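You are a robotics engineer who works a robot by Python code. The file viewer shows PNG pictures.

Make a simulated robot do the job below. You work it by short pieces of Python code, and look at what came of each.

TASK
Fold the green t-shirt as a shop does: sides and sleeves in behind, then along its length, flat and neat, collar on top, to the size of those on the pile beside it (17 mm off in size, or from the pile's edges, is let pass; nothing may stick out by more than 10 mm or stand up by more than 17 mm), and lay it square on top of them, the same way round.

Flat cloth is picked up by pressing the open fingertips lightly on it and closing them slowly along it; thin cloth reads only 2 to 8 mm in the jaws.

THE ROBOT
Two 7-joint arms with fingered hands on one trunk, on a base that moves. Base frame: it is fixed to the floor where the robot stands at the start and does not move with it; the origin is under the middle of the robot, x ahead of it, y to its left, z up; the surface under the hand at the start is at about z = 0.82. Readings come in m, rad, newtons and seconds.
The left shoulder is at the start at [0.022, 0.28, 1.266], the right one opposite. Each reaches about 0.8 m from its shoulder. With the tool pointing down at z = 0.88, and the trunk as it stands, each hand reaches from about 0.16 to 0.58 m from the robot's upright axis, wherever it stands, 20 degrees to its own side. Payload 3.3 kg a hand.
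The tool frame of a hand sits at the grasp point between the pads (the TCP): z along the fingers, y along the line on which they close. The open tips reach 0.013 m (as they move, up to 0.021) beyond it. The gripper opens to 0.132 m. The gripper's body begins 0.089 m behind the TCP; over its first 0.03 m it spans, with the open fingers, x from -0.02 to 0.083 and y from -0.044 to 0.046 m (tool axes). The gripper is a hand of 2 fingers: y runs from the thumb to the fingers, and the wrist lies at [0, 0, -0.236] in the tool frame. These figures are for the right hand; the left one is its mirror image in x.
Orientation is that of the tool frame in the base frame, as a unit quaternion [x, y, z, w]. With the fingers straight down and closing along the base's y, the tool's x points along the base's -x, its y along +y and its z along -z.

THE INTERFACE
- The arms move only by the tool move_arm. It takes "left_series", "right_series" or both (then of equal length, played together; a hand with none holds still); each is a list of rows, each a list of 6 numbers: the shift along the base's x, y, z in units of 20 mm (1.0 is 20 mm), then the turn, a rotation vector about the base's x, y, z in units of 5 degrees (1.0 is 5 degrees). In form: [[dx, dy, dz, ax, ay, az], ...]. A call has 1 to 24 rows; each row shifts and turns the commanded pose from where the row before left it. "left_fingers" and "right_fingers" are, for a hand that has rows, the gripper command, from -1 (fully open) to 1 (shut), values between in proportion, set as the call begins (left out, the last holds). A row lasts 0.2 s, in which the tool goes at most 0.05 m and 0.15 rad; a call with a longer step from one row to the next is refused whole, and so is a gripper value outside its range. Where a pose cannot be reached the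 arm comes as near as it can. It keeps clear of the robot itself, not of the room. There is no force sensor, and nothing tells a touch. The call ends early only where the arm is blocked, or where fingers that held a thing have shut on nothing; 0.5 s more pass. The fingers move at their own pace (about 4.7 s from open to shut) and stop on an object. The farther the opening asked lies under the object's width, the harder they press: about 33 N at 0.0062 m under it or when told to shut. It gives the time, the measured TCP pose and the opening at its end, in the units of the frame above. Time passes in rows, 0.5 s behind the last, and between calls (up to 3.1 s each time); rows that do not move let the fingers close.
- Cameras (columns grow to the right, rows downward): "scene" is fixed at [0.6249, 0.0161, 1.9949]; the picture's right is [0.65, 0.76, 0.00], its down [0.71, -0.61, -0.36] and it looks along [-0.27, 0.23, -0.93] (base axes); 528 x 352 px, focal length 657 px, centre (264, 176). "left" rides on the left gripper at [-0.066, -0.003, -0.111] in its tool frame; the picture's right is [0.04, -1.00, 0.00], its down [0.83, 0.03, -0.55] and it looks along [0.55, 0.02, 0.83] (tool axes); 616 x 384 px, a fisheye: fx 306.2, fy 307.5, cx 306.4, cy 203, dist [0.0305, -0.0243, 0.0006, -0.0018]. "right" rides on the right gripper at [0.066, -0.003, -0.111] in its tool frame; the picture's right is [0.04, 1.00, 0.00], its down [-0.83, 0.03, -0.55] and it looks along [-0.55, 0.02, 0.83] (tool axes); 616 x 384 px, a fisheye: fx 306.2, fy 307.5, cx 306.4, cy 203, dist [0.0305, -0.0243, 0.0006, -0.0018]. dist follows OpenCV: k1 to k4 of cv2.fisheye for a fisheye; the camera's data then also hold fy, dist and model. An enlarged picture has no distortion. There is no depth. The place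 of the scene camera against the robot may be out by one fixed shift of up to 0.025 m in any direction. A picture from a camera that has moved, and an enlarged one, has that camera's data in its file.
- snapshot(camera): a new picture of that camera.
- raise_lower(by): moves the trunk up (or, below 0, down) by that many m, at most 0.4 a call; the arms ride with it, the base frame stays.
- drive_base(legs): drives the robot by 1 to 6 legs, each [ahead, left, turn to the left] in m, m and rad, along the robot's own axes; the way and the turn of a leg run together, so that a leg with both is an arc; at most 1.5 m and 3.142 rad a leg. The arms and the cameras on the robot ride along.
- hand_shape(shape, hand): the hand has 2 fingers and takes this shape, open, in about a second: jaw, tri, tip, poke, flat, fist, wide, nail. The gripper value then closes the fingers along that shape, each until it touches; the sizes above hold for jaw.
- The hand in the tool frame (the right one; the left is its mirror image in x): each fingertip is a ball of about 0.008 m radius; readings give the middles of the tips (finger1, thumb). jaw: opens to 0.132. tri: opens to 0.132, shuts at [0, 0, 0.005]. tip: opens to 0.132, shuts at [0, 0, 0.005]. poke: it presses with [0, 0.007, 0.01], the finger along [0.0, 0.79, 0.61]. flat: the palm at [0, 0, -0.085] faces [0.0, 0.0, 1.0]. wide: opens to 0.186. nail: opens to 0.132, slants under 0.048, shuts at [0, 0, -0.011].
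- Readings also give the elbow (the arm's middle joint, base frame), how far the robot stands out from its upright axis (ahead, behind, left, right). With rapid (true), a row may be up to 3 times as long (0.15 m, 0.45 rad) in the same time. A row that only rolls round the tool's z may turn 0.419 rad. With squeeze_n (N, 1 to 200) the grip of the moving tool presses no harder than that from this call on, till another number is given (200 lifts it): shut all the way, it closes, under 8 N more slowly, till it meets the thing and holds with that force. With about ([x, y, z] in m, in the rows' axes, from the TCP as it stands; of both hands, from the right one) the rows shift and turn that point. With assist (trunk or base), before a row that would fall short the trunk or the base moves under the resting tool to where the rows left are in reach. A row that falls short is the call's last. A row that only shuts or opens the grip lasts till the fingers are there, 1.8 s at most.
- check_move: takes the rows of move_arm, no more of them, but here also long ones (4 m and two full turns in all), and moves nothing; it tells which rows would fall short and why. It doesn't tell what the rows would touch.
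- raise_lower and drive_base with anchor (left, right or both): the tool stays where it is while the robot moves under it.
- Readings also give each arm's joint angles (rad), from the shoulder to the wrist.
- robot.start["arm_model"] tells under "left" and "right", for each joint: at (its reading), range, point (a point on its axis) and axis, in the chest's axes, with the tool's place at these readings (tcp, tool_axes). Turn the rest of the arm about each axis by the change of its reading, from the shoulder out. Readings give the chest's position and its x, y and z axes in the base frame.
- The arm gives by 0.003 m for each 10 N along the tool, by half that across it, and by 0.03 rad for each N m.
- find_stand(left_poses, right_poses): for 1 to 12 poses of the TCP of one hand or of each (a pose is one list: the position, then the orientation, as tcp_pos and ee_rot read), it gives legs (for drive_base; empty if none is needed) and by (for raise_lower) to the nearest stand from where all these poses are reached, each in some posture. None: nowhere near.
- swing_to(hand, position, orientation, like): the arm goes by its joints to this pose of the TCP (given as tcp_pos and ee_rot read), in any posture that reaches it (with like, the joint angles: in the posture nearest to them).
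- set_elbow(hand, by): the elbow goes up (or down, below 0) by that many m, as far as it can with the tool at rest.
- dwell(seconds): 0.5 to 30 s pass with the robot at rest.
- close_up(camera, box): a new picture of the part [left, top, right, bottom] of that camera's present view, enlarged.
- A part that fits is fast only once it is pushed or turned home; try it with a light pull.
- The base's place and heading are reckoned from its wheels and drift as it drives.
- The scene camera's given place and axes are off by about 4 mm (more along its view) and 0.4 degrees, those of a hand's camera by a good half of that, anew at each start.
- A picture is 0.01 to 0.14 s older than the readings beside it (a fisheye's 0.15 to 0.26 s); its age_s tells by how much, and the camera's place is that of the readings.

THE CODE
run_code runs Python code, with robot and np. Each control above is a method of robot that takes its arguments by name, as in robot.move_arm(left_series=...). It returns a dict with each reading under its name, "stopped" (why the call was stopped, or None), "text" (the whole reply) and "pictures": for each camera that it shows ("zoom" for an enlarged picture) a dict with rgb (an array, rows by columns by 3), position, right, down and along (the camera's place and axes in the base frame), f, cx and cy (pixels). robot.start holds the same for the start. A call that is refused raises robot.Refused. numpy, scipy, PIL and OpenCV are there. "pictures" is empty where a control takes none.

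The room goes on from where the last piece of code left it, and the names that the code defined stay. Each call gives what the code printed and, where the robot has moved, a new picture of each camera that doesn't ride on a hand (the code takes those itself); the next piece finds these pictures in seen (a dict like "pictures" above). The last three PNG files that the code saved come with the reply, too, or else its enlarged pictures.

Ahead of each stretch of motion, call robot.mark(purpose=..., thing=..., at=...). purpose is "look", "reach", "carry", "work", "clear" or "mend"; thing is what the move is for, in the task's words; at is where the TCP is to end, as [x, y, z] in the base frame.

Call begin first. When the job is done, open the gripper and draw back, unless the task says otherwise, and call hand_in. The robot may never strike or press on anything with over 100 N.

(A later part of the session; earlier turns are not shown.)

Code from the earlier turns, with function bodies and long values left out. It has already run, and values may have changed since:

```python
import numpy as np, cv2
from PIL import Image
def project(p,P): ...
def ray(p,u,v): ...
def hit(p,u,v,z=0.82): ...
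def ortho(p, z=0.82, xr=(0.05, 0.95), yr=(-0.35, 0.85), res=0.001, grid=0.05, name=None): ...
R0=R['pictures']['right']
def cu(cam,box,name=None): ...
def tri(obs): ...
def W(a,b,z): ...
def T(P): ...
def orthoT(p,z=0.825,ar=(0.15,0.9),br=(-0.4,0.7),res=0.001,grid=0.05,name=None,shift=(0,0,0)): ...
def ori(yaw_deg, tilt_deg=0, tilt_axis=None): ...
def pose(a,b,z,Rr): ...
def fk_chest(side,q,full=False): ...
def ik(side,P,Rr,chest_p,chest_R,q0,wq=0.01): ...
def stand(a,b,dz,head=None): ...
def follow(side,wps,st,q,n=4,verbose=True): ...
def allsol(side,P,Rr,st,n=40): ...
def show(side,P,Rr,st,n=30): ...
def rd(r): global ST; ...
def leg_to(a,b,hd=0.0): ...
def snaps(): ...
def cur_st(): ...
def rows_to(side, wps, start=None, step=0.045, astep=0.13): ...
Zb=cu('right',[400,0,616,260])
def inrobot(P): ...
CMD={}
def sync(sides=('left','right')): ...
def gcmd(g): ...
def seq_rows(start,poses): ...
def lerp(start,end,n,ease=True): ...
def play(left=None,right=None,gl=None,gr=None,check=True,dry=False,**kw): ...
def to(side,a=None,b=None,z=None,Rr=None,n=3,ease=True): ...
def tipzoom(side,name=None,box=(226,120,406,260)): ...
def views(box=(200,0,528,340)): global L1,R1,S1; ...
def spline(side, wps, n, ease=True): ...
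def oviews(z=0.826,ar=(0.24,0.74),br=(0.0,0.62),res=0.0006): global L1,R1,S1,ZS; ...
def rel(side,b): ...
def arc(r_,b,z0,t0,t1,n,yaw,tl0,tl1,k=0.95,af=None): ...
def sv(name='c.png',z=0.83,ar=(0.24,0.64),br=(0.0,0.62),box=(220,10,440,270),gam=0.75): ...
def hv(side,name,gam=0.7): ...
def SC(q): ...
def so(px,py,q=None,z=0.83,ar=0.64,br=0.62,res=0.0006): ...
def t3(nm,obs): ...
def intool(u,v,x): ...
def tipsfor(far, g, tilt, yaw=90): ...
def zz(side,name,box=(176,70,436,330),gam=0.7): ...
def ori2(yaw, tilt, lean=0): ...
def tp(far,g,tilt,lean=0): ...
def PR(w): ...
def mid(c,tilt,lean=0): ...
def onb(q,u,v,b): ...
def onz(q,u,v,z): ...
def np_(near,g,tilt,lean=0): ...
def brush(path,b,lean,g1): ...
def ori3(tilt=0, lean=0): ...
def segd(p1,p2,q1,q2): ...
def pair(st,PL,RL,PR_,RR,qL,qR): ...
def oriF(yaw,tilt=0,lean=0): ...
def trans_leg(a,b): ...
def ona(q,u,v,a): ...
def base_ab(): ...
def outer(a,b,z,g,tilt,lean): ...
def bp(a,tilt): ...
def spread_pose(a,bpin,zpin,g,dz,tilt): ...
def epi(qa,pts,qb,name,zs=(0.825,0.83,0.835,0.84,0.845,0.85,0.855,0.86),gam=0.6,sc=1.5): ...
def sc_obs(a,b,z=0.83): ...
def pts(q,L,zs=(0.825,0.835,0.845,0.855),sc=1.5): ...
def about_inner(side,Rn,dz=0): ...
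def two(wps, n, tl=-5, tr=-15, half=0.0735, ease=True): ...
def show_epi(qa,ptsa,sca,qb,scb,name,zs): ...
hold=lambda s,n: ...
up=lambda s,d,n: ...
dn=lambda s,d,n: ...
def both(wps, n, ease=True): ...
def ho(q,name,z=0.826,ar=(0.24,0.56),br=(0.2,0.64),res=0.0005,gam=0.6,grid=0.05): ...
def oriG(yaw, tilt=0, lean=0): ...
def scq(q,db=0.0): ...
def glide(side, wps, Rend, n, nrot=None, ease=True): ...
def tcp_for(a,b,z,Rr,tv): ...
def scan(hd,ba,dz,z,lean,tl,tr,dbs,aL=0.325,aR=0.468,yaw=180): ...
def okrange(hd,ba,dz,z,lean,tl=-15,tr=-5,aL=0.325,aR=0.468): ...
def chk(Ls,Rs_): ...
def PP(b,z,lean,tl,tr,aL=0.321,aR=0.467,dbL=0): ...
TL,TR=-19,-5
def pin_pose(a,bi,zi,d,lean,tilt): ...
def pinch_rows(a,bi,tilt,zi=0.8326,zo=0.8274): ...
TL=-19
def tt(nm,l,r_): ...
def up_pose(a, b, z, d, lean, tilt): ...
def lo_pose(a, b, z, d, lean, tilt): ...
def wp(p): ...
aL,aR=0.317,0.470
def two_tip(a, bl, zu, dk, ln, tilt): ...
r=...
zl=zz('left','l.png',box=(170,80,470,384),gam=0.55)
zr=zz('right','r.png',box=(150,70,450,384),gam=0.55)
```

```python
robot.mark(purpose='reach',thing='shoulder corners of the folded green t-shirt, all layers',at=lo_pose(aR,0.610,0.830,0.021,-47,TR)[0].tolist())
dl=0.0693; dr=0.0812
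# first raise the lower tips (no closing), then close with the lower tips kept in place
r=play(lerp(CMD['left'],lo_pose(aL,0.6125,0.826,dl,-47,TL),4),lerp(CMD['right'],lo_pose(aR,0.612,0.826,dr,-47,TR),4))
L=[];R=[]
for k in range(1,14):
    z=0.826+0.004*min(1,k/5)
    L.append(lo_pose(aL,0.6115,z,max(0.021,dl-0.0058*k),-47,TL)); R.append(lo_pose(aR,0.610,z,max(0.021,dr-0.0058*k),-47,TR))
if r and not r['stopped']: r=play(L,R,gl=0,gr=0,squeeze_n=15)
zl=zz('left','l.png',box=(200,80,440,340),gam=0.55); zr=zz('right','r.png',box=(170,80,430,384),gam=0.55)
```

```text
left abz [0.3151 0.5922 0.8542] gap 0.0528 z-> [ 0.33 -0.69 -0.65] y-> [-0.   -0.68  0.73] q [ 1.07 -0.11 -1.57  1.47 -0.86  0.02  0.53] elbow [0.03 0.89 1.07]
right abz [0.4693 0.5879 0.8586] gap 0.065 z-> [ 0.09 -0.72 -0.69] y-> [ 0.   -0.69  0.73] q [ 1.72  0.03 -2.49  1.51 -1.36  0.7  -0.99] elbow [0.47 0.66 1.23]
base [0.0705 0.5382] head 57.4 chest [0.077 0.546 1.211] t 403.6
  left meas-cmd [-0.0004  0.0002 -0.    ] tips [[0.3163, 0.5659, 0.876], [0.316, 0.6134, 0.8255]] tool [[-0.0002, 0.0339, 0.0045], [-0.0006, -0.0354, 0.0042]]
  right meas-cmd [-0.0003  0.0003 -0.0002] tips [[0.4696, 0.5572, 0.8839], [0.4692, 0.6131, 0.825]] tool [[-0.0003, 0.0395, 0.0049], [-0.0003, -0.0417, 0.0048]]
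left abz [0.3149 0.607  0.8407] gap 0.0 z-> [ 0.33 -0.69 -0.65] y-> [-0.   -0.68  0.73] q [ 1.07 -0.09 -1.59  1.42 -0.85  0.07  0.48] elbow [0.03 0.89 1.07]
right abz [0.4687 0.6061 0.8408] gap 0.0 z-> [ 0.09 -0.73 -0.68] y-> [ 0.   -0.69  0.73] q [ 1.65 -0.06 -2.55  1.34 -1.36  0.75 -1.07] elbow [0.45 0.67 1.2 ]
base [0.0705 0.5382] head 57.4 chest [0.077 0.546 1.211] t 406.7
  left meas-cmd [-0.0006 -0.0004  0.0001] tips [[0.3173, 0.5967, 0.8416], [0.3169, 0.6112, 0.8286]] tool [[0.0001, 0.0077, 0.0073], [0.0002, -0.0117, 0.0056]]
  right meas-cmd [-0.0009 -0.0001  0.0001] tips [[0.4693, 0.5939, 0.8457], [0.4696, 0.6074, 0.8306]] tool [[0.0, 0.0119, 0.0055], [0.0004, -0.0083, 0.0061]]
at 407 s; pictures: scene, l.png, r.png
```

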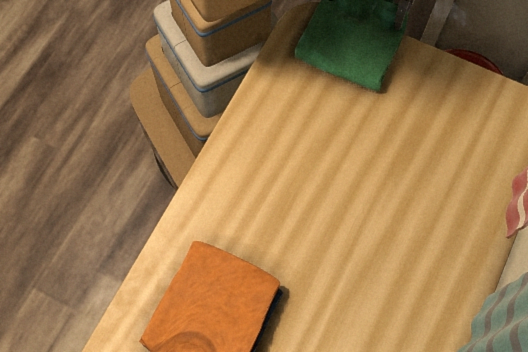

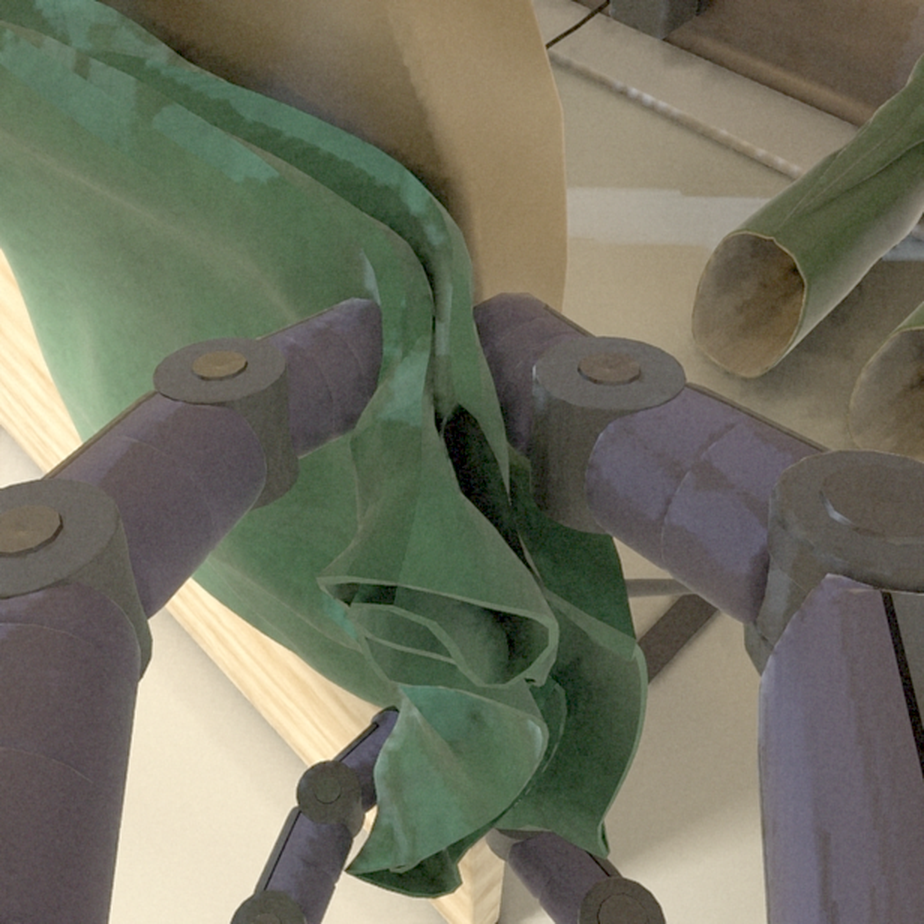

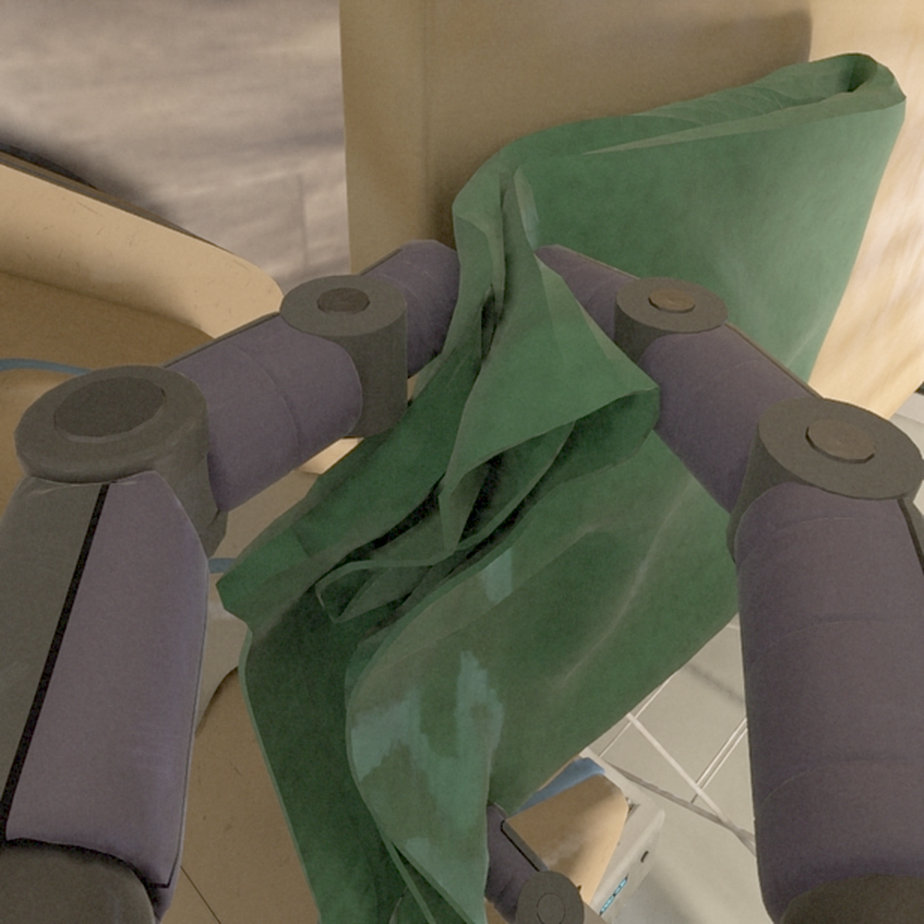

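```python
tt('far tip',(605,855),(220,590)); tt('far hem kink',(348,872),(655,390)); tt('far hem under',(458,890),(445,480))
for nm,q_,u,v,As in (('near tip',zl,637,642,(0.326,0.332)),('near hem flap',zl,557,630,(0.31,0.32)),('near hem top',zl,318,578,(0.305,0.312)),('hem mid',zl,545,740,(0.36,0.39)),('hem mid',zr,350,700,(0.39,0.42))):
    print(nm,[ona(q_,u/1.5,v/1.5,a_).round(3).tolist() for a_ in As])
ql=hv('left','l.png'); qr=hv('right','r.png')
for k in ('Z1','Z3','Z4','Zb'): pass
orthoT(R0,z=0.0,ar=(-1.2,0.6),br=(-1.3,0.5),res=0.002,name='a.png',grid=0.2)
```

```text
far tip [0.4377 0.6547 0.8345] [0.0003 0.0003]
far hem kink [0.4708 0.6101 0.874 ] [0.0002 0.0002]
far hem under [0.46   0.6338 0.8589] [0.0001 0.0001]
near tip [[0.326, 0.65, 0.844], [0.332, 0.648, 0.841]]
near hem flap [[0.31, 0.646, 0.856], [0.32, 0.643, 0.852]]
near hem top [[0.305, 0.626, 0.871], [0.312, 0.622, 0.869]]
hem mid [[0.36, 0.643, 0.85], [0.39, 0.638, 0.84]]
hem mid [[0.39, 0.631, 0.832], [0.42, 0.645, 0.851]]
at 407 s; pictures: l.png, r.png, a.png
```

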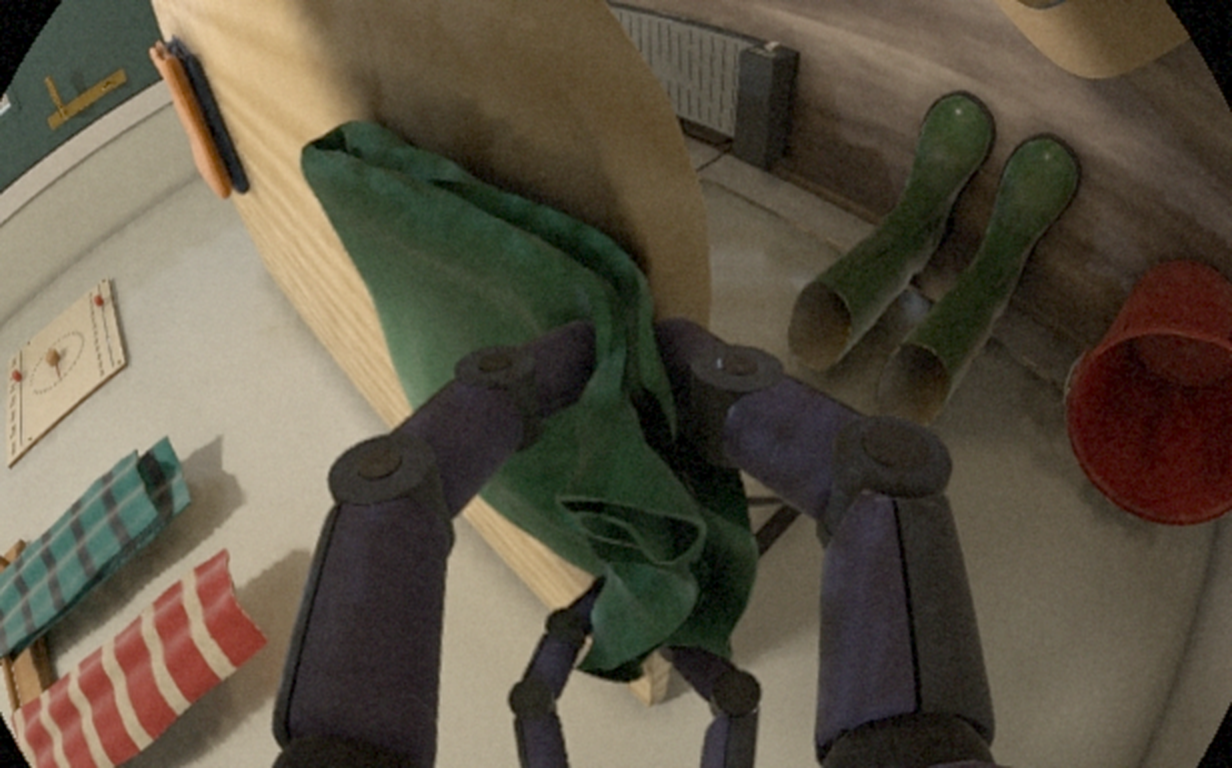

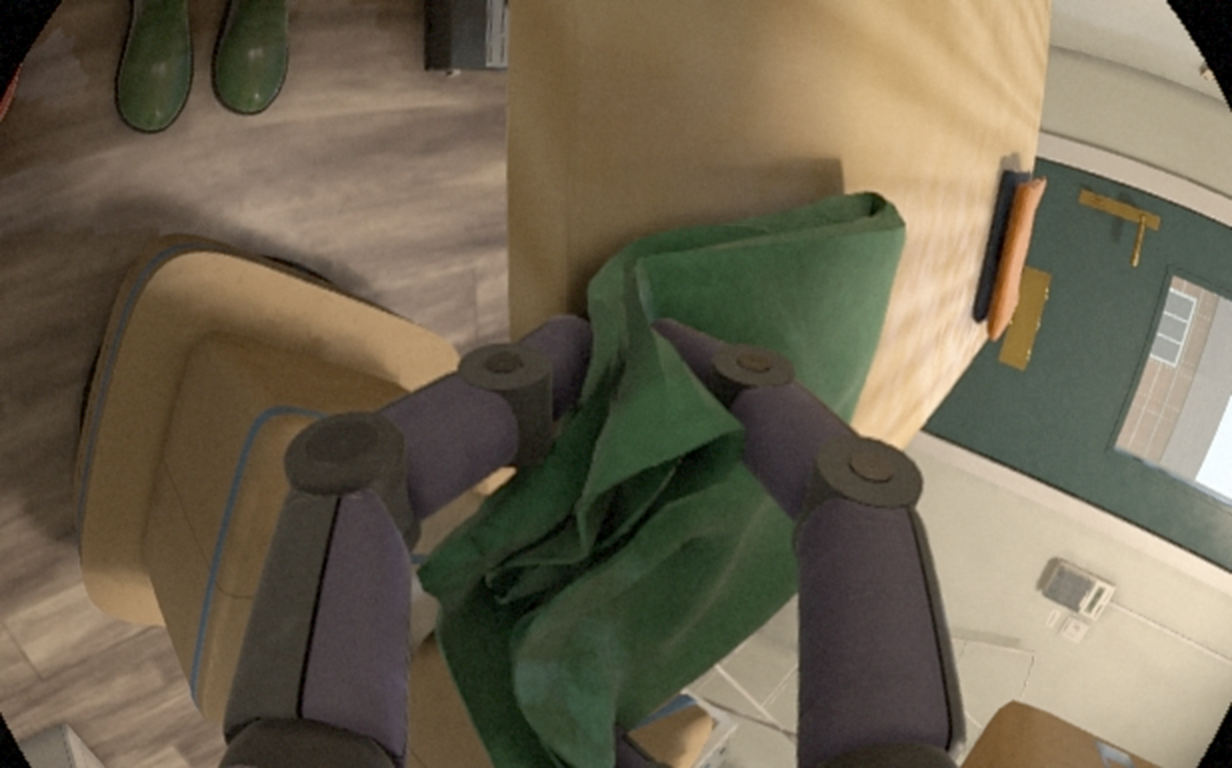

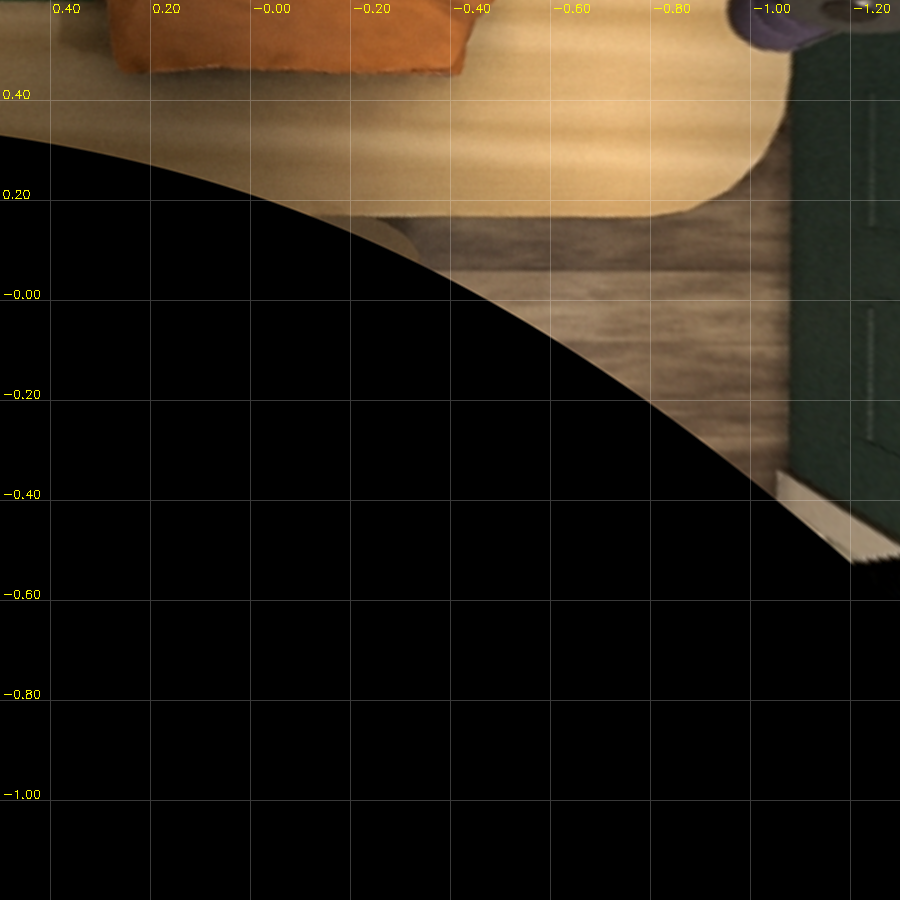

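```python
Image.fromarray(Zb['rgb']).resize((924,924)).save('a.png'); print(T(Zb['along']).round(2))
aL,aR=T(CMD['left'][0])[0],T(CMD['right'][0])[0]; print(aL,aR)
def path(ks,n,ease=True):
    return spline('left',[(aL,b,z,oriF(180,TL,ln)) for b,z,ln in ks],n,ease),spline('right',[(aR,b,z,oriF(180,TR,ln)) for b,z,ln in ks],n,ease)
ks=[(0.640,0.92,-38),(0.685,0.995,-24),(0.76,1.01,-5),(0.85,0.95,20),(0.935,0.86,48)]
L,R=path(ks,24); print(chk(L,R))
print(max(np.linalg.norm(r_[3:]) for r_ in seq_rows(CMD['left'],L))*5,max(np.linalg.norm(r_[:3]) for r_ in seq_rows(CMD['left'],L))*0.02)
```

```text
[ 0.49  0.26 -0.83]
0.31553494330494275 0.4696077991576355
left hand would fall short: row 19, 20, 21, 22, 23, 24 (row 19: the arm would meet the robot's body; short by 0.018 m and 0.07 rad
6.588434215452122 0.026755645411177524
at 407 s; pictures: scene, a.png
```

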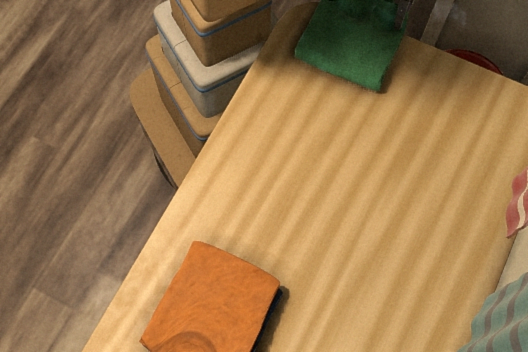

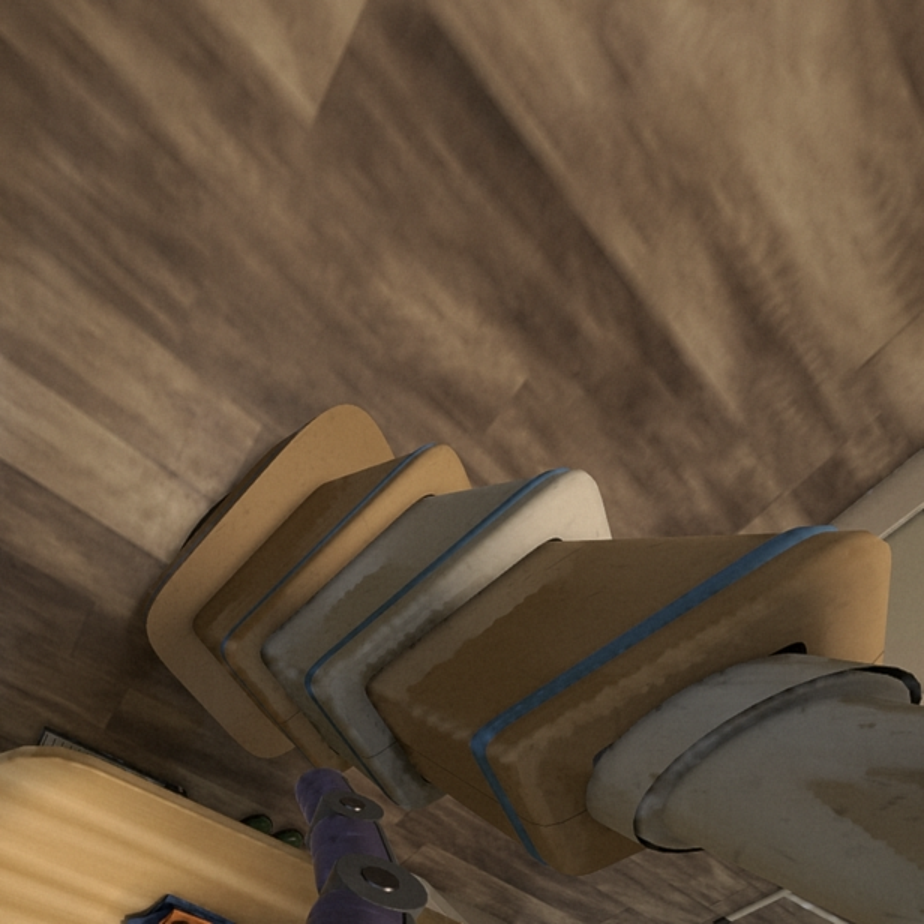

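```python
orthoT(Zb,z=0.0,ar=(-1.2,0.6),br=(-1.3,0.5),res=0.002,name='a.png',grid=0.2)
def path2(ks,n,ease=True):
    return spline('left',[(aL,k[0],k[1],oriF(180,k[3] if len(k)>3 else TL,k[2])) for k in ks],n,ease),spline('right',[(aR,k[0],k[1],oriF(180,k[4] if len(k)>4 else TR,k[2])) for k in ks],n,ease)
for tl in (-19,-25):
    for be,le in ((0.935,48),(0.955,48),(0.975,48),(0.995,48),(0.97,55),(1.0,55)):
        ks=[(0.640,0.92,-38),(0.685,0.995,-24),(0.77,1.01,-5,(tl-19)/2),((0.77+be)/2+0.012,0.95,le/2-3,tl),(be,0.86,le,tl)]
        L,R=path2(ks,24); print(tl,be,le,chk(L,R))
```

```text
-19 0.935 48 left hand would fall short: row 20, 21, 22, 23, 24 (row 20: the arm would meet the robot's body; short by 0.018 m and 0.07 rad; an
-19 0.955 48 left hand would fall short: row 22, 23, 24 (row 22: the arm would meet the robot's body; short by 0.017 m and 0.07 rad; another po
-19 0.975 48 left hand would fall short: row 24 (row 24: the arm would meet the robot's body; short by 0.013 m and 0.052 rad; another posture o
-19 0.995 48 OK
-19 0.97 55 left hand would fall short: row 20, 21, 22, 23, 24 (row 20: the arm would meet the robot's body; short by 0.009 m and 0.035 rad; a
-19 1.0 55 left hand would fall short: row 23 (row 23: the arm would meet the robot's body; short by 0.016 m and 0.052 rad; another posture o
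-25 0.935 48 left hand would fall short: row 24 (row 24: the arm would meet the robot's body; short by 0.012 m and 0.052 rad; another posture o
-25 0.955 48 OK
-25 0.975 48 OK
-25 0.995 48 OK
-25 0.97 55 left hand would fall short: row 24 (row 24: the arm would meet the robot's body; short by 0.013 m and 0.052 rad; another posture o
-25 1.0 55 OK
at 407 s; pictures: scene, a.png
```

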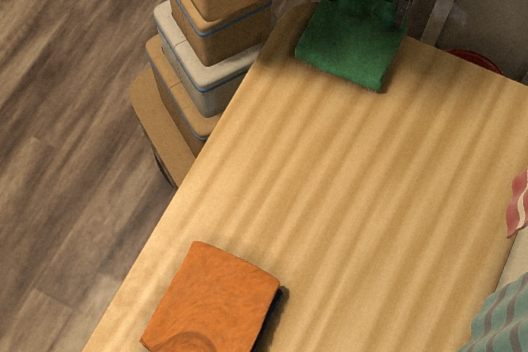

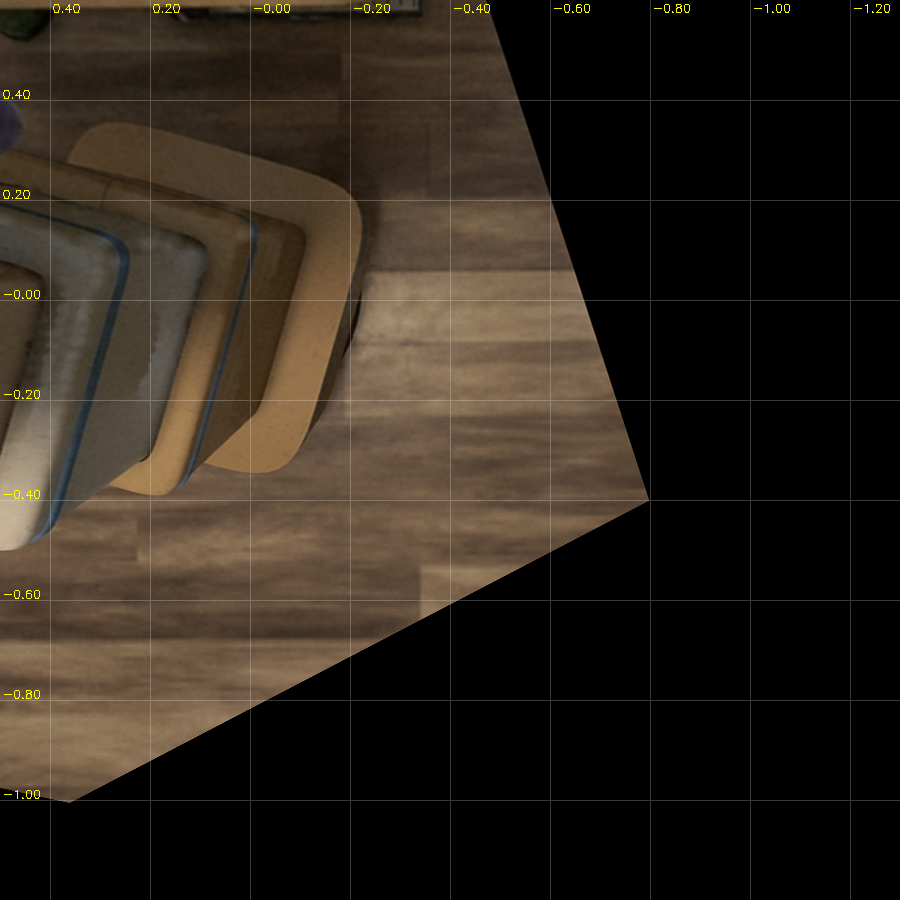

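```python
ks=[(0.640,0.92,-38),(0.685,0.995,-24),(0.77,1.01,-5,-21),(0.892,0.95,21,-23),(0.99,0.858,48,-23)]
L,R=path2(ks,24)
robot.mark(purpose='carry',thing='folded green t-shirt, turned collar side up, to the pile',at=R[-1][0].tolist())
r=play(L,R)
TL=-23
ql=hv('left','l.png'); qr=hv('right','r.png')
```

```text
left abz [0.3155 0.9903 0.8579] gap 0.0 z-> [ 0.39  0.68 -0.62] y-> [-0.01 -0.67 -0.74] q [ 1.5  -0.2  -2.07  1.39 -1.2  -0.91  0.48] elbow [0.07 0.9  1.17]
right abz [0.4693 0.9895 0.8582] gap 0.0 z-> [ 0.09  0.74 -0.67] y-> [-0.   -0.67 -0.74] q [ 1.55  0.3  -2.16  1.4  -0.27 -0.45 -1.11] elbow [0.53 0.62 1.18]
base [0.0705 0.5382] head 57.4 chest [0.078 0.546 1.21 ] t 412.3
  left meas-cmd [-0.0001  0.0003 -0.0001] tips [[0.3182, 0.9906, 0.849], [0.3179, 1.0019, 0.8631]] tool [[0.0001, 0.0063, 0.0068], [0.0002, -0.0117, 0.0056]]
  right meas-cmd [-0.0003 -0.0005  0.0002] tips [[0.4699, 0.9853, 0.8467], [0.4695, 1.0005, 0.8611]] tool [[0.0003, 0.0114, 0.0046], [-0.0003, -0.0095, 0.0062]]
at 413 s; pictures: scene, l.png, r.png
```

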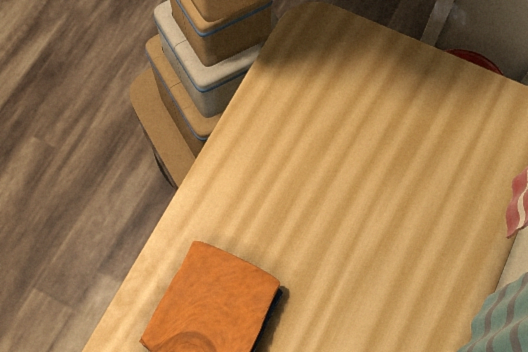

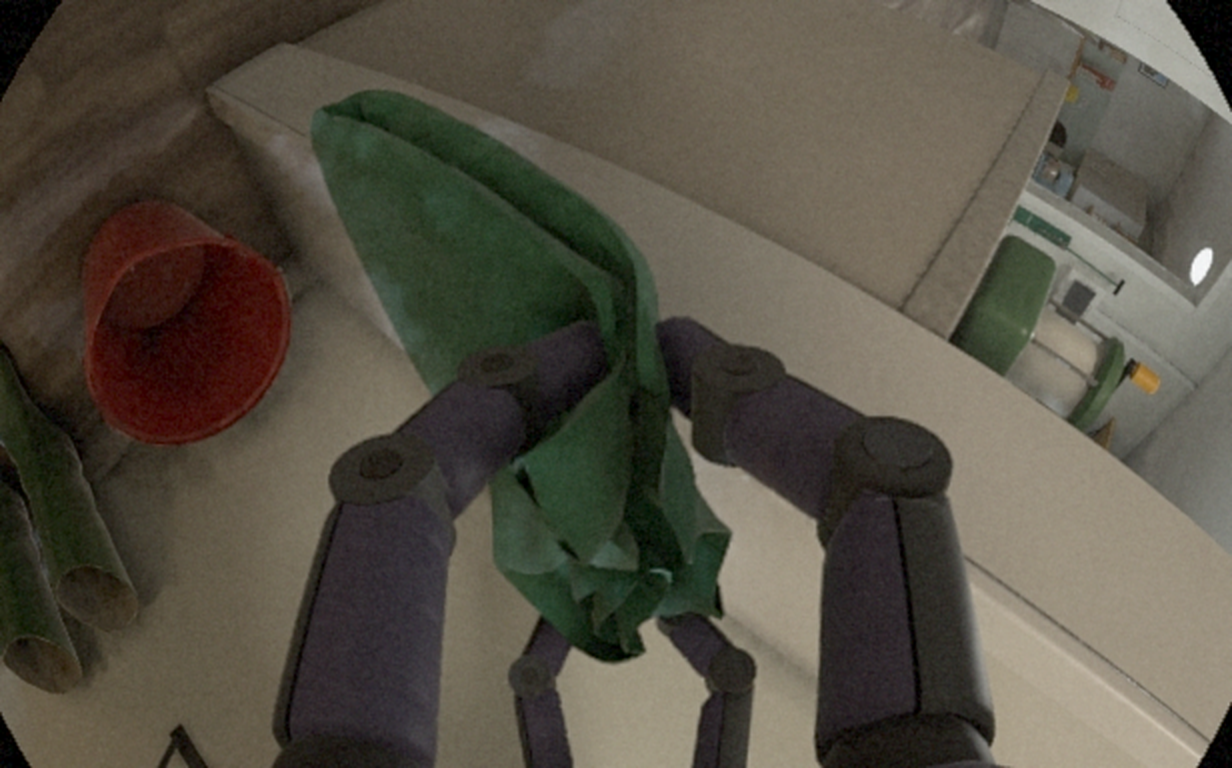

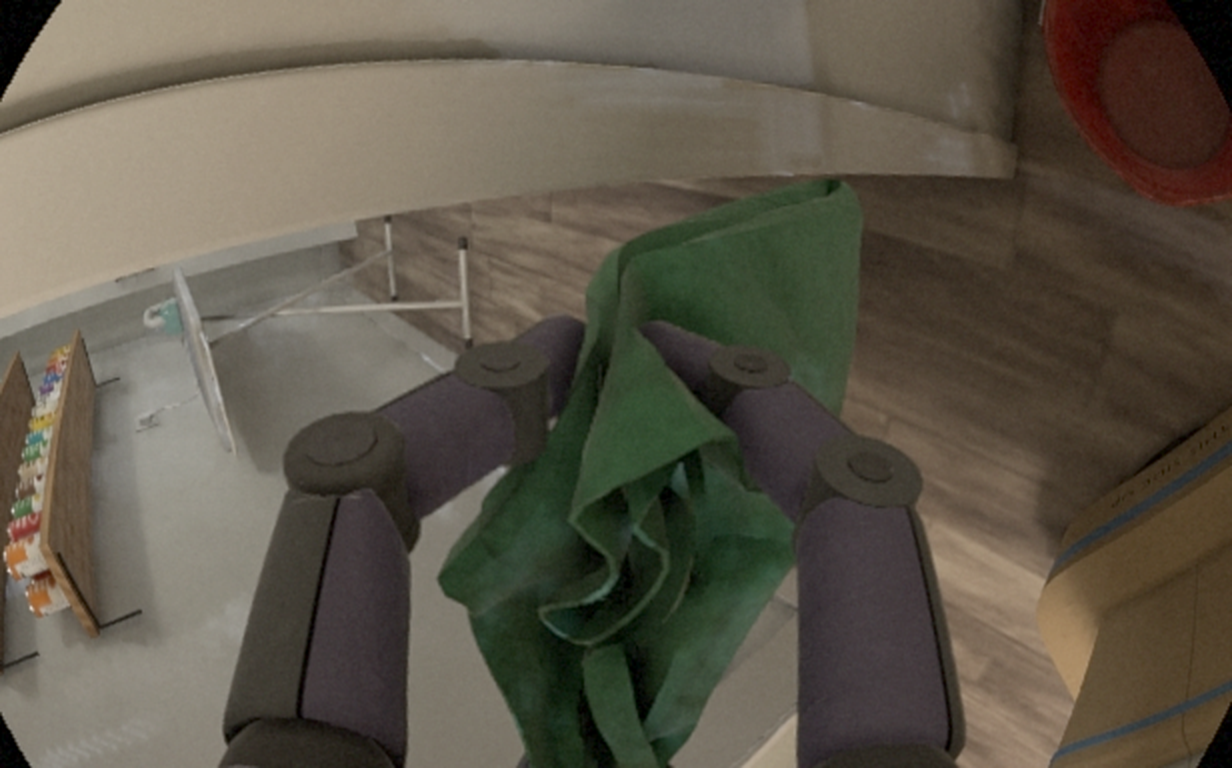

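```python
robot.mark(purpose='carry',thing='folded green t-shirt to the pile',at=W(0.47,0.29,0.858).tolist())
a0,b0=base_ab()
l1=trans_leg(0.068,b0-0.70)
legs=[[l1[0]*0.52,l1[1]*0.52,0.0],[l1[0]*0.48,l1[1]*0.48,0.0]]
r=robot.drive_base(legs=legs); rd(r); sync()
ql=hv('left','l.png'); qr=hv('right','r.png'); q=sv('c.png',z=0.838,ar=(0.22,0.62),br=(0.15,0.65))
```

```text
left abz [0.313  0.3006 0.8571] gap 0.0 z-> [ 0.39  0.68 -0.62] y-> [-0.   -0.67 -0.74] q [ 1.5  -0.2  -2.08  1.39 -1.19 -0.91  0.48] elbow [0.07 0.21 1.17]
right abz [0.4671 0.2999 0.857 ] gap 0.0 z-> [ 0.09  0.74 -0.67] y-> [ 0.   -0.67 -0.74] q [ 1.55  0.29 -2.17  1.39 -0.27 -0.45 -1.11] elbow [ 0.52 -0.08  1.18]
base [ 0.0714 -0.1542] head 57.46 chest [ 0.076 -0.145  1.21 ] t 416.9
at 417 s; pictures: scene, l.png, r.png, c.png
```

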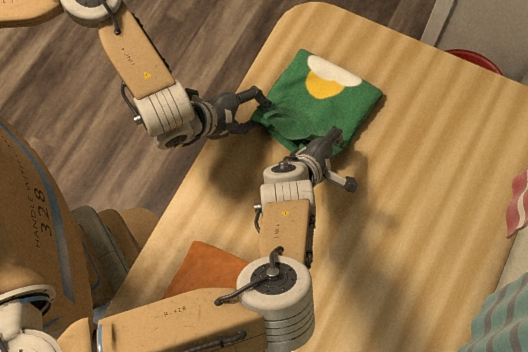

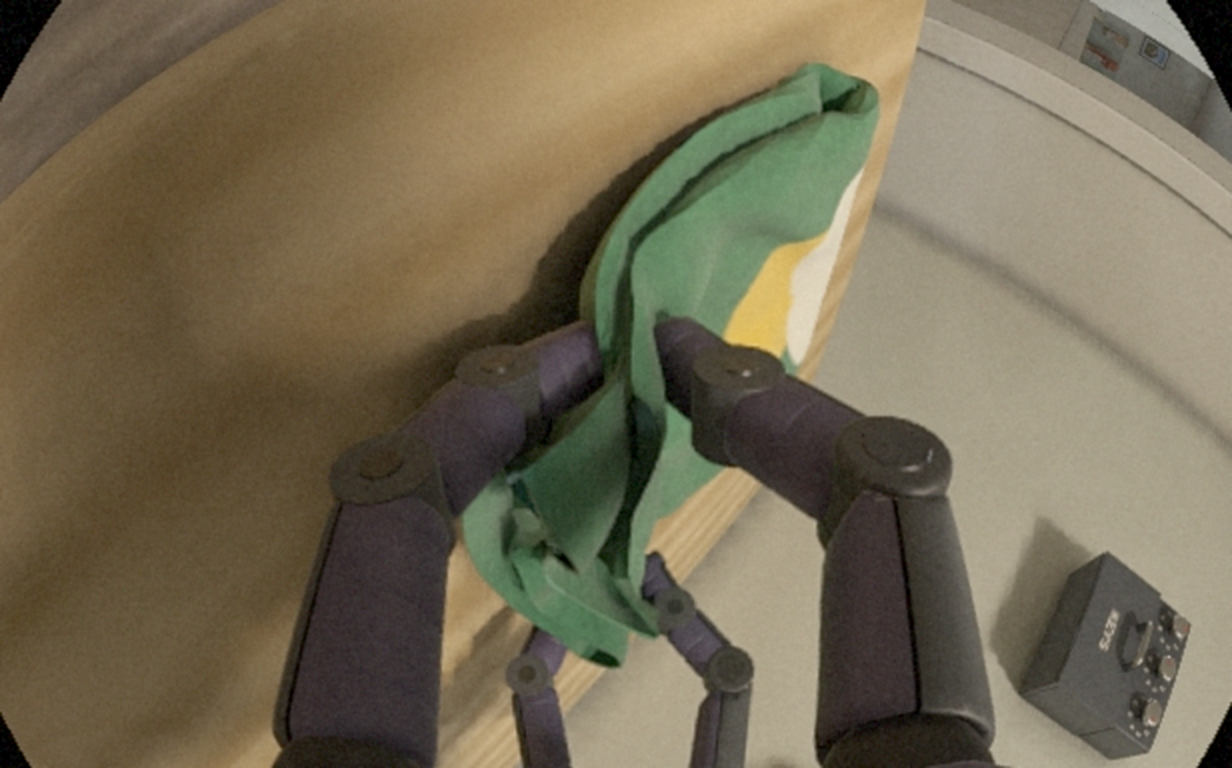

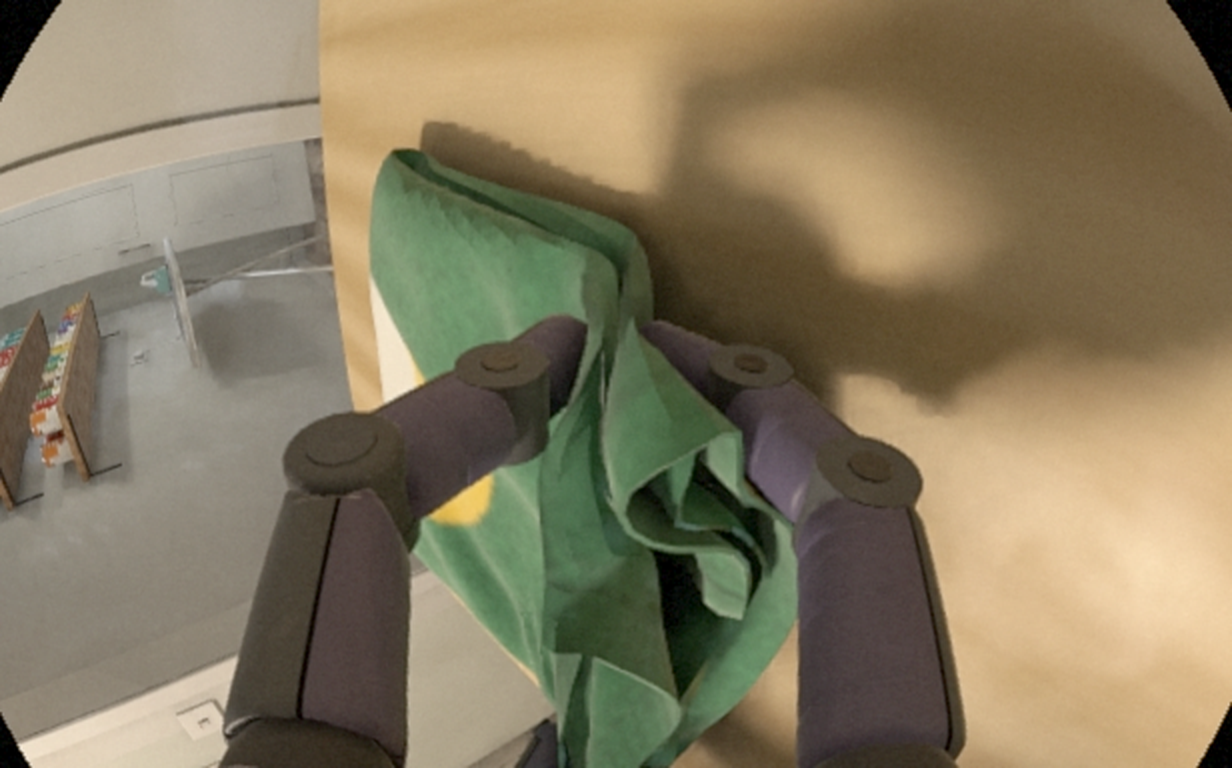

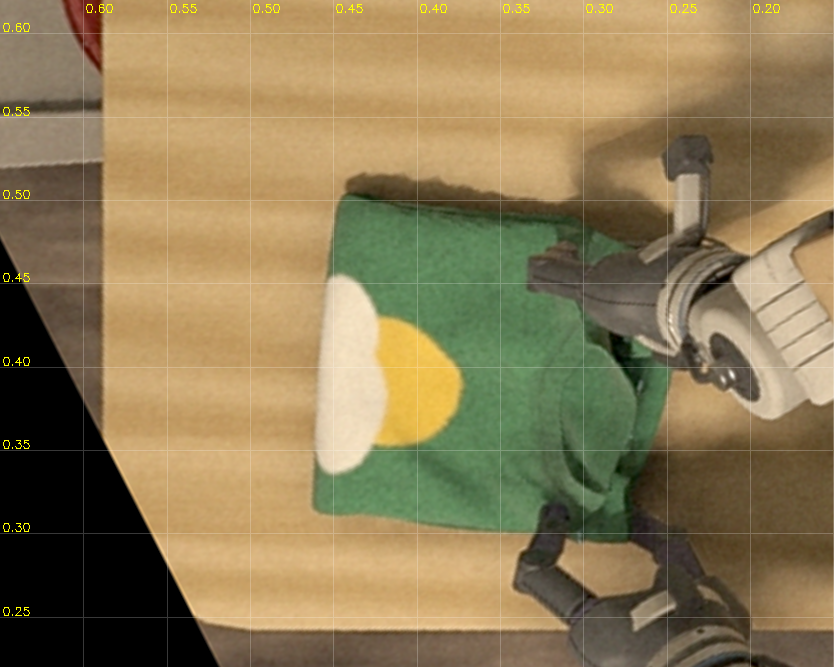

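```python
q=cu('scene',[235,70,385,170]); Image.fromarray((255*(q['rgb']/255.)**0.6).astype(np.uint8)).resize((1320,880),Image.LANCZOS).save('c.png')
zl=zz('left','l.png',box=(210,150,410,360),gam=0.6); zr=zz('right','r.png',box=(220,150,440,384),gam=0.6)
```

```text
at 417 s; pictures: c.png, l.png, r.png
```

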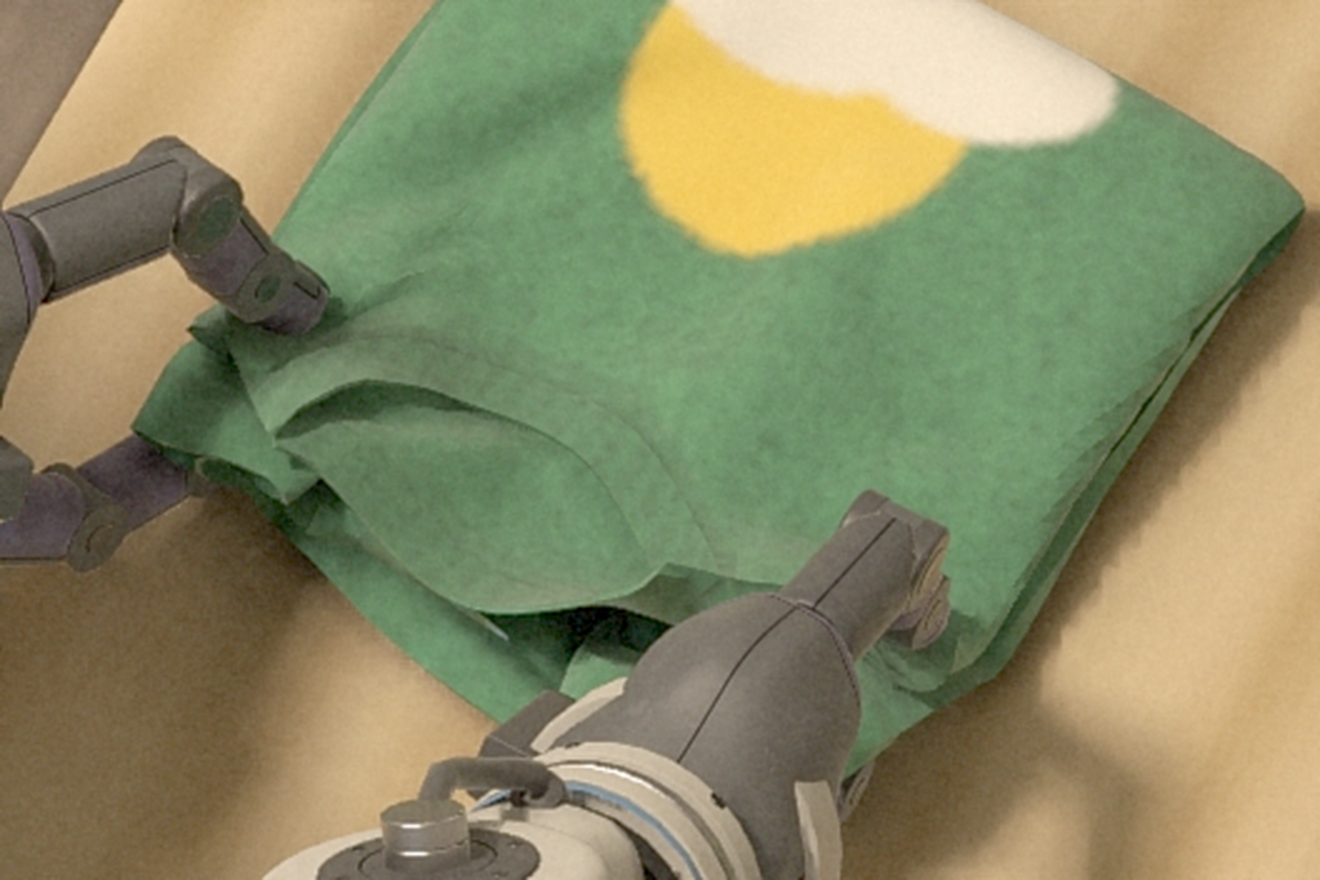

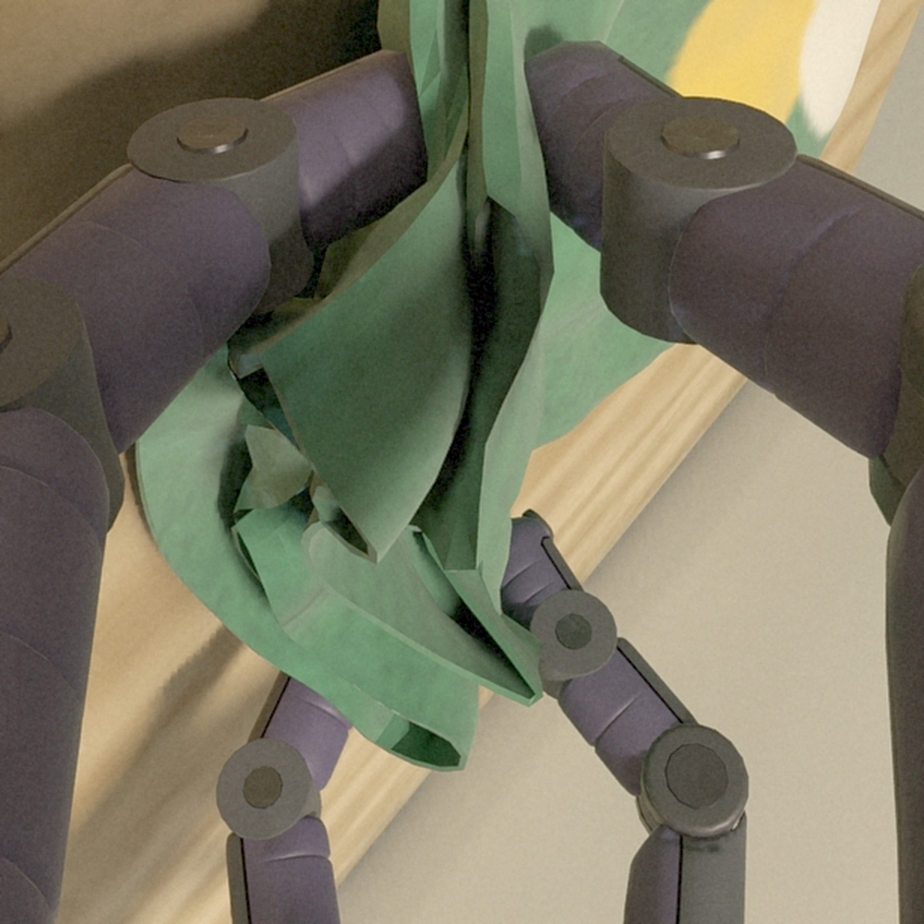

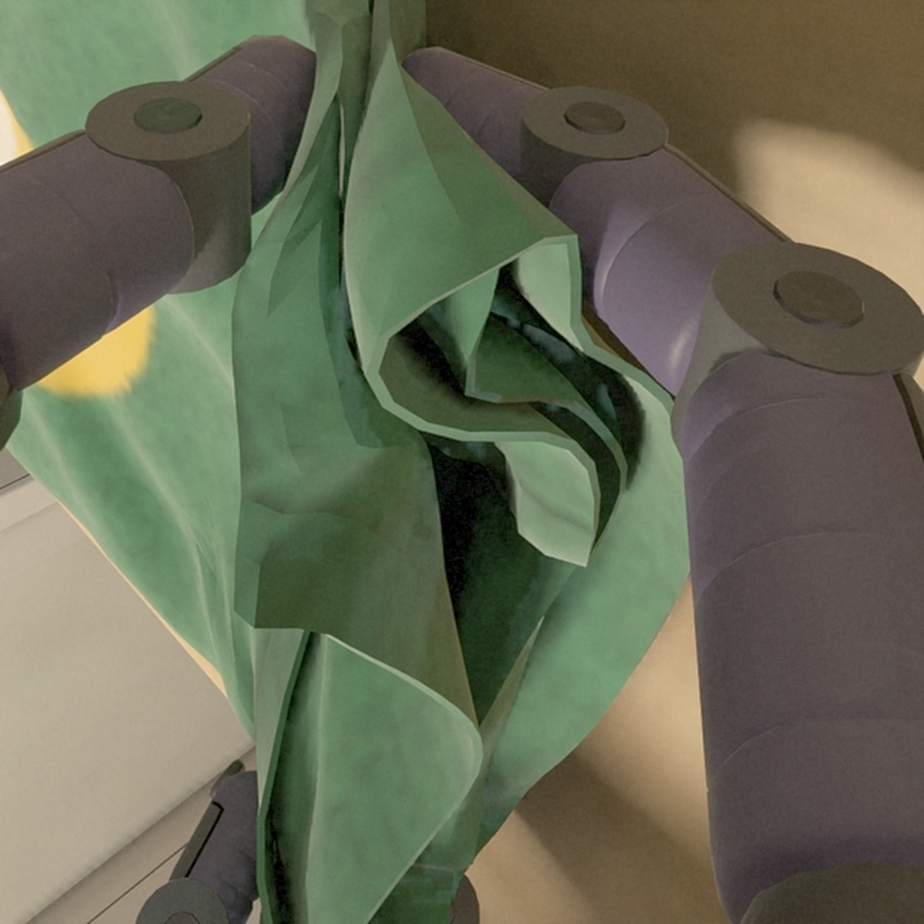

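```python
robot.mark(purpose='carry',thing='folded green t-shirt onto the pile',at=W(0.488,0.10,0.895).tolist())
a0,b0=base_ab()
r=robot.drive_base(legs=[trans_leg(0.070,b0-0.18)]); rd(r); sync()
if not r['stopped']:
    tL=T(CMD['left'][0]); tR=T(CMD['right'][0])
    r=play(glide('left',[(tL[0]+0.019,tL[1]-0.019,0.895)],oriF(180,-25,46),6),glide('right',[(tR[0]+0.019,tR[1]-0.008,0.895)],oriF(180,TR,46),6))
ql=hv('left','l.png'); qr=hv('right','r.png'); q=sv('c.png',z=0.845,ar=(0.22,0.62),br=(-0.1,0.40),box=(170,70,400,300))
```

```text
left abz [0.3122 0.1205 0.8581] gap 0.0 z-> [ 0.39  0.68 -0.62] y-> [-0.   -0.67 -0.74] q [ 1.5  -0.2  -2.08  1.39 -1.19 -0.91  0.48] elbow [0.06 0.03 1.17]
right abz [0.4665 0.1192 0.858 ] gap 0.0 z-> [ 0.09  0.74 -0.66] y-> [ 0.   -0.67 -0.75] q [ 1.55  0.29 -2.17  1.4  -0.26 -0.45 -1.11] elbow [ 0.52 -0.26  1.18]
base [ 0.0694 -0.3283] head 57.68 chest [ 0.075 -0.325  1.21 ] t 419.2
left abz [0.3314 0.1018 0.8953] gap 0.0 z-> [ 0.42  0.65 -0.63] y-> [ 0.   -0.69 -0.72] q [ 1.57 -0.22 -1.97  1.44 -1.28 -0.87  0.52] elbow [0.07 0.03 1.19]
right abz [0.4856 0.1115 0.8951] gap 0.0 z-> [ 0.09  0.72 -0.69] y-> [ 0.   -0.69 -0.72] q [ 1.66  0.36 -2.13  1.47 -0.38 -0.39 -1.08] elbow [ 0.54 -0.27  1.21]
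base [ 0.0695 -0.3282] head 57.68 chest [ 0.075 -0.325  1.21 ] t 420.9
  left meas-cmd [0.0002 0.0003 0.0003] tips [[0.3344, 0.1018, 0.8865], [0.3339, 0.1135, 0.9003]] tool [[0.0001, 0.0063, 0.0068], [0.0002, -0.0117, 0.0056]]
  right meas-cmd [0.0001 0.0003 0.0001] tips [[0.4863, 0.1069, 0.8837], [0.4858, 0.1225, 0.8977]] tool [[0.0003, 0.0114, 0.0046], [-0.0003, -0.0095, 0.0062]]
at 421 s; pictures: scene, l.png, r.png, c.png
```

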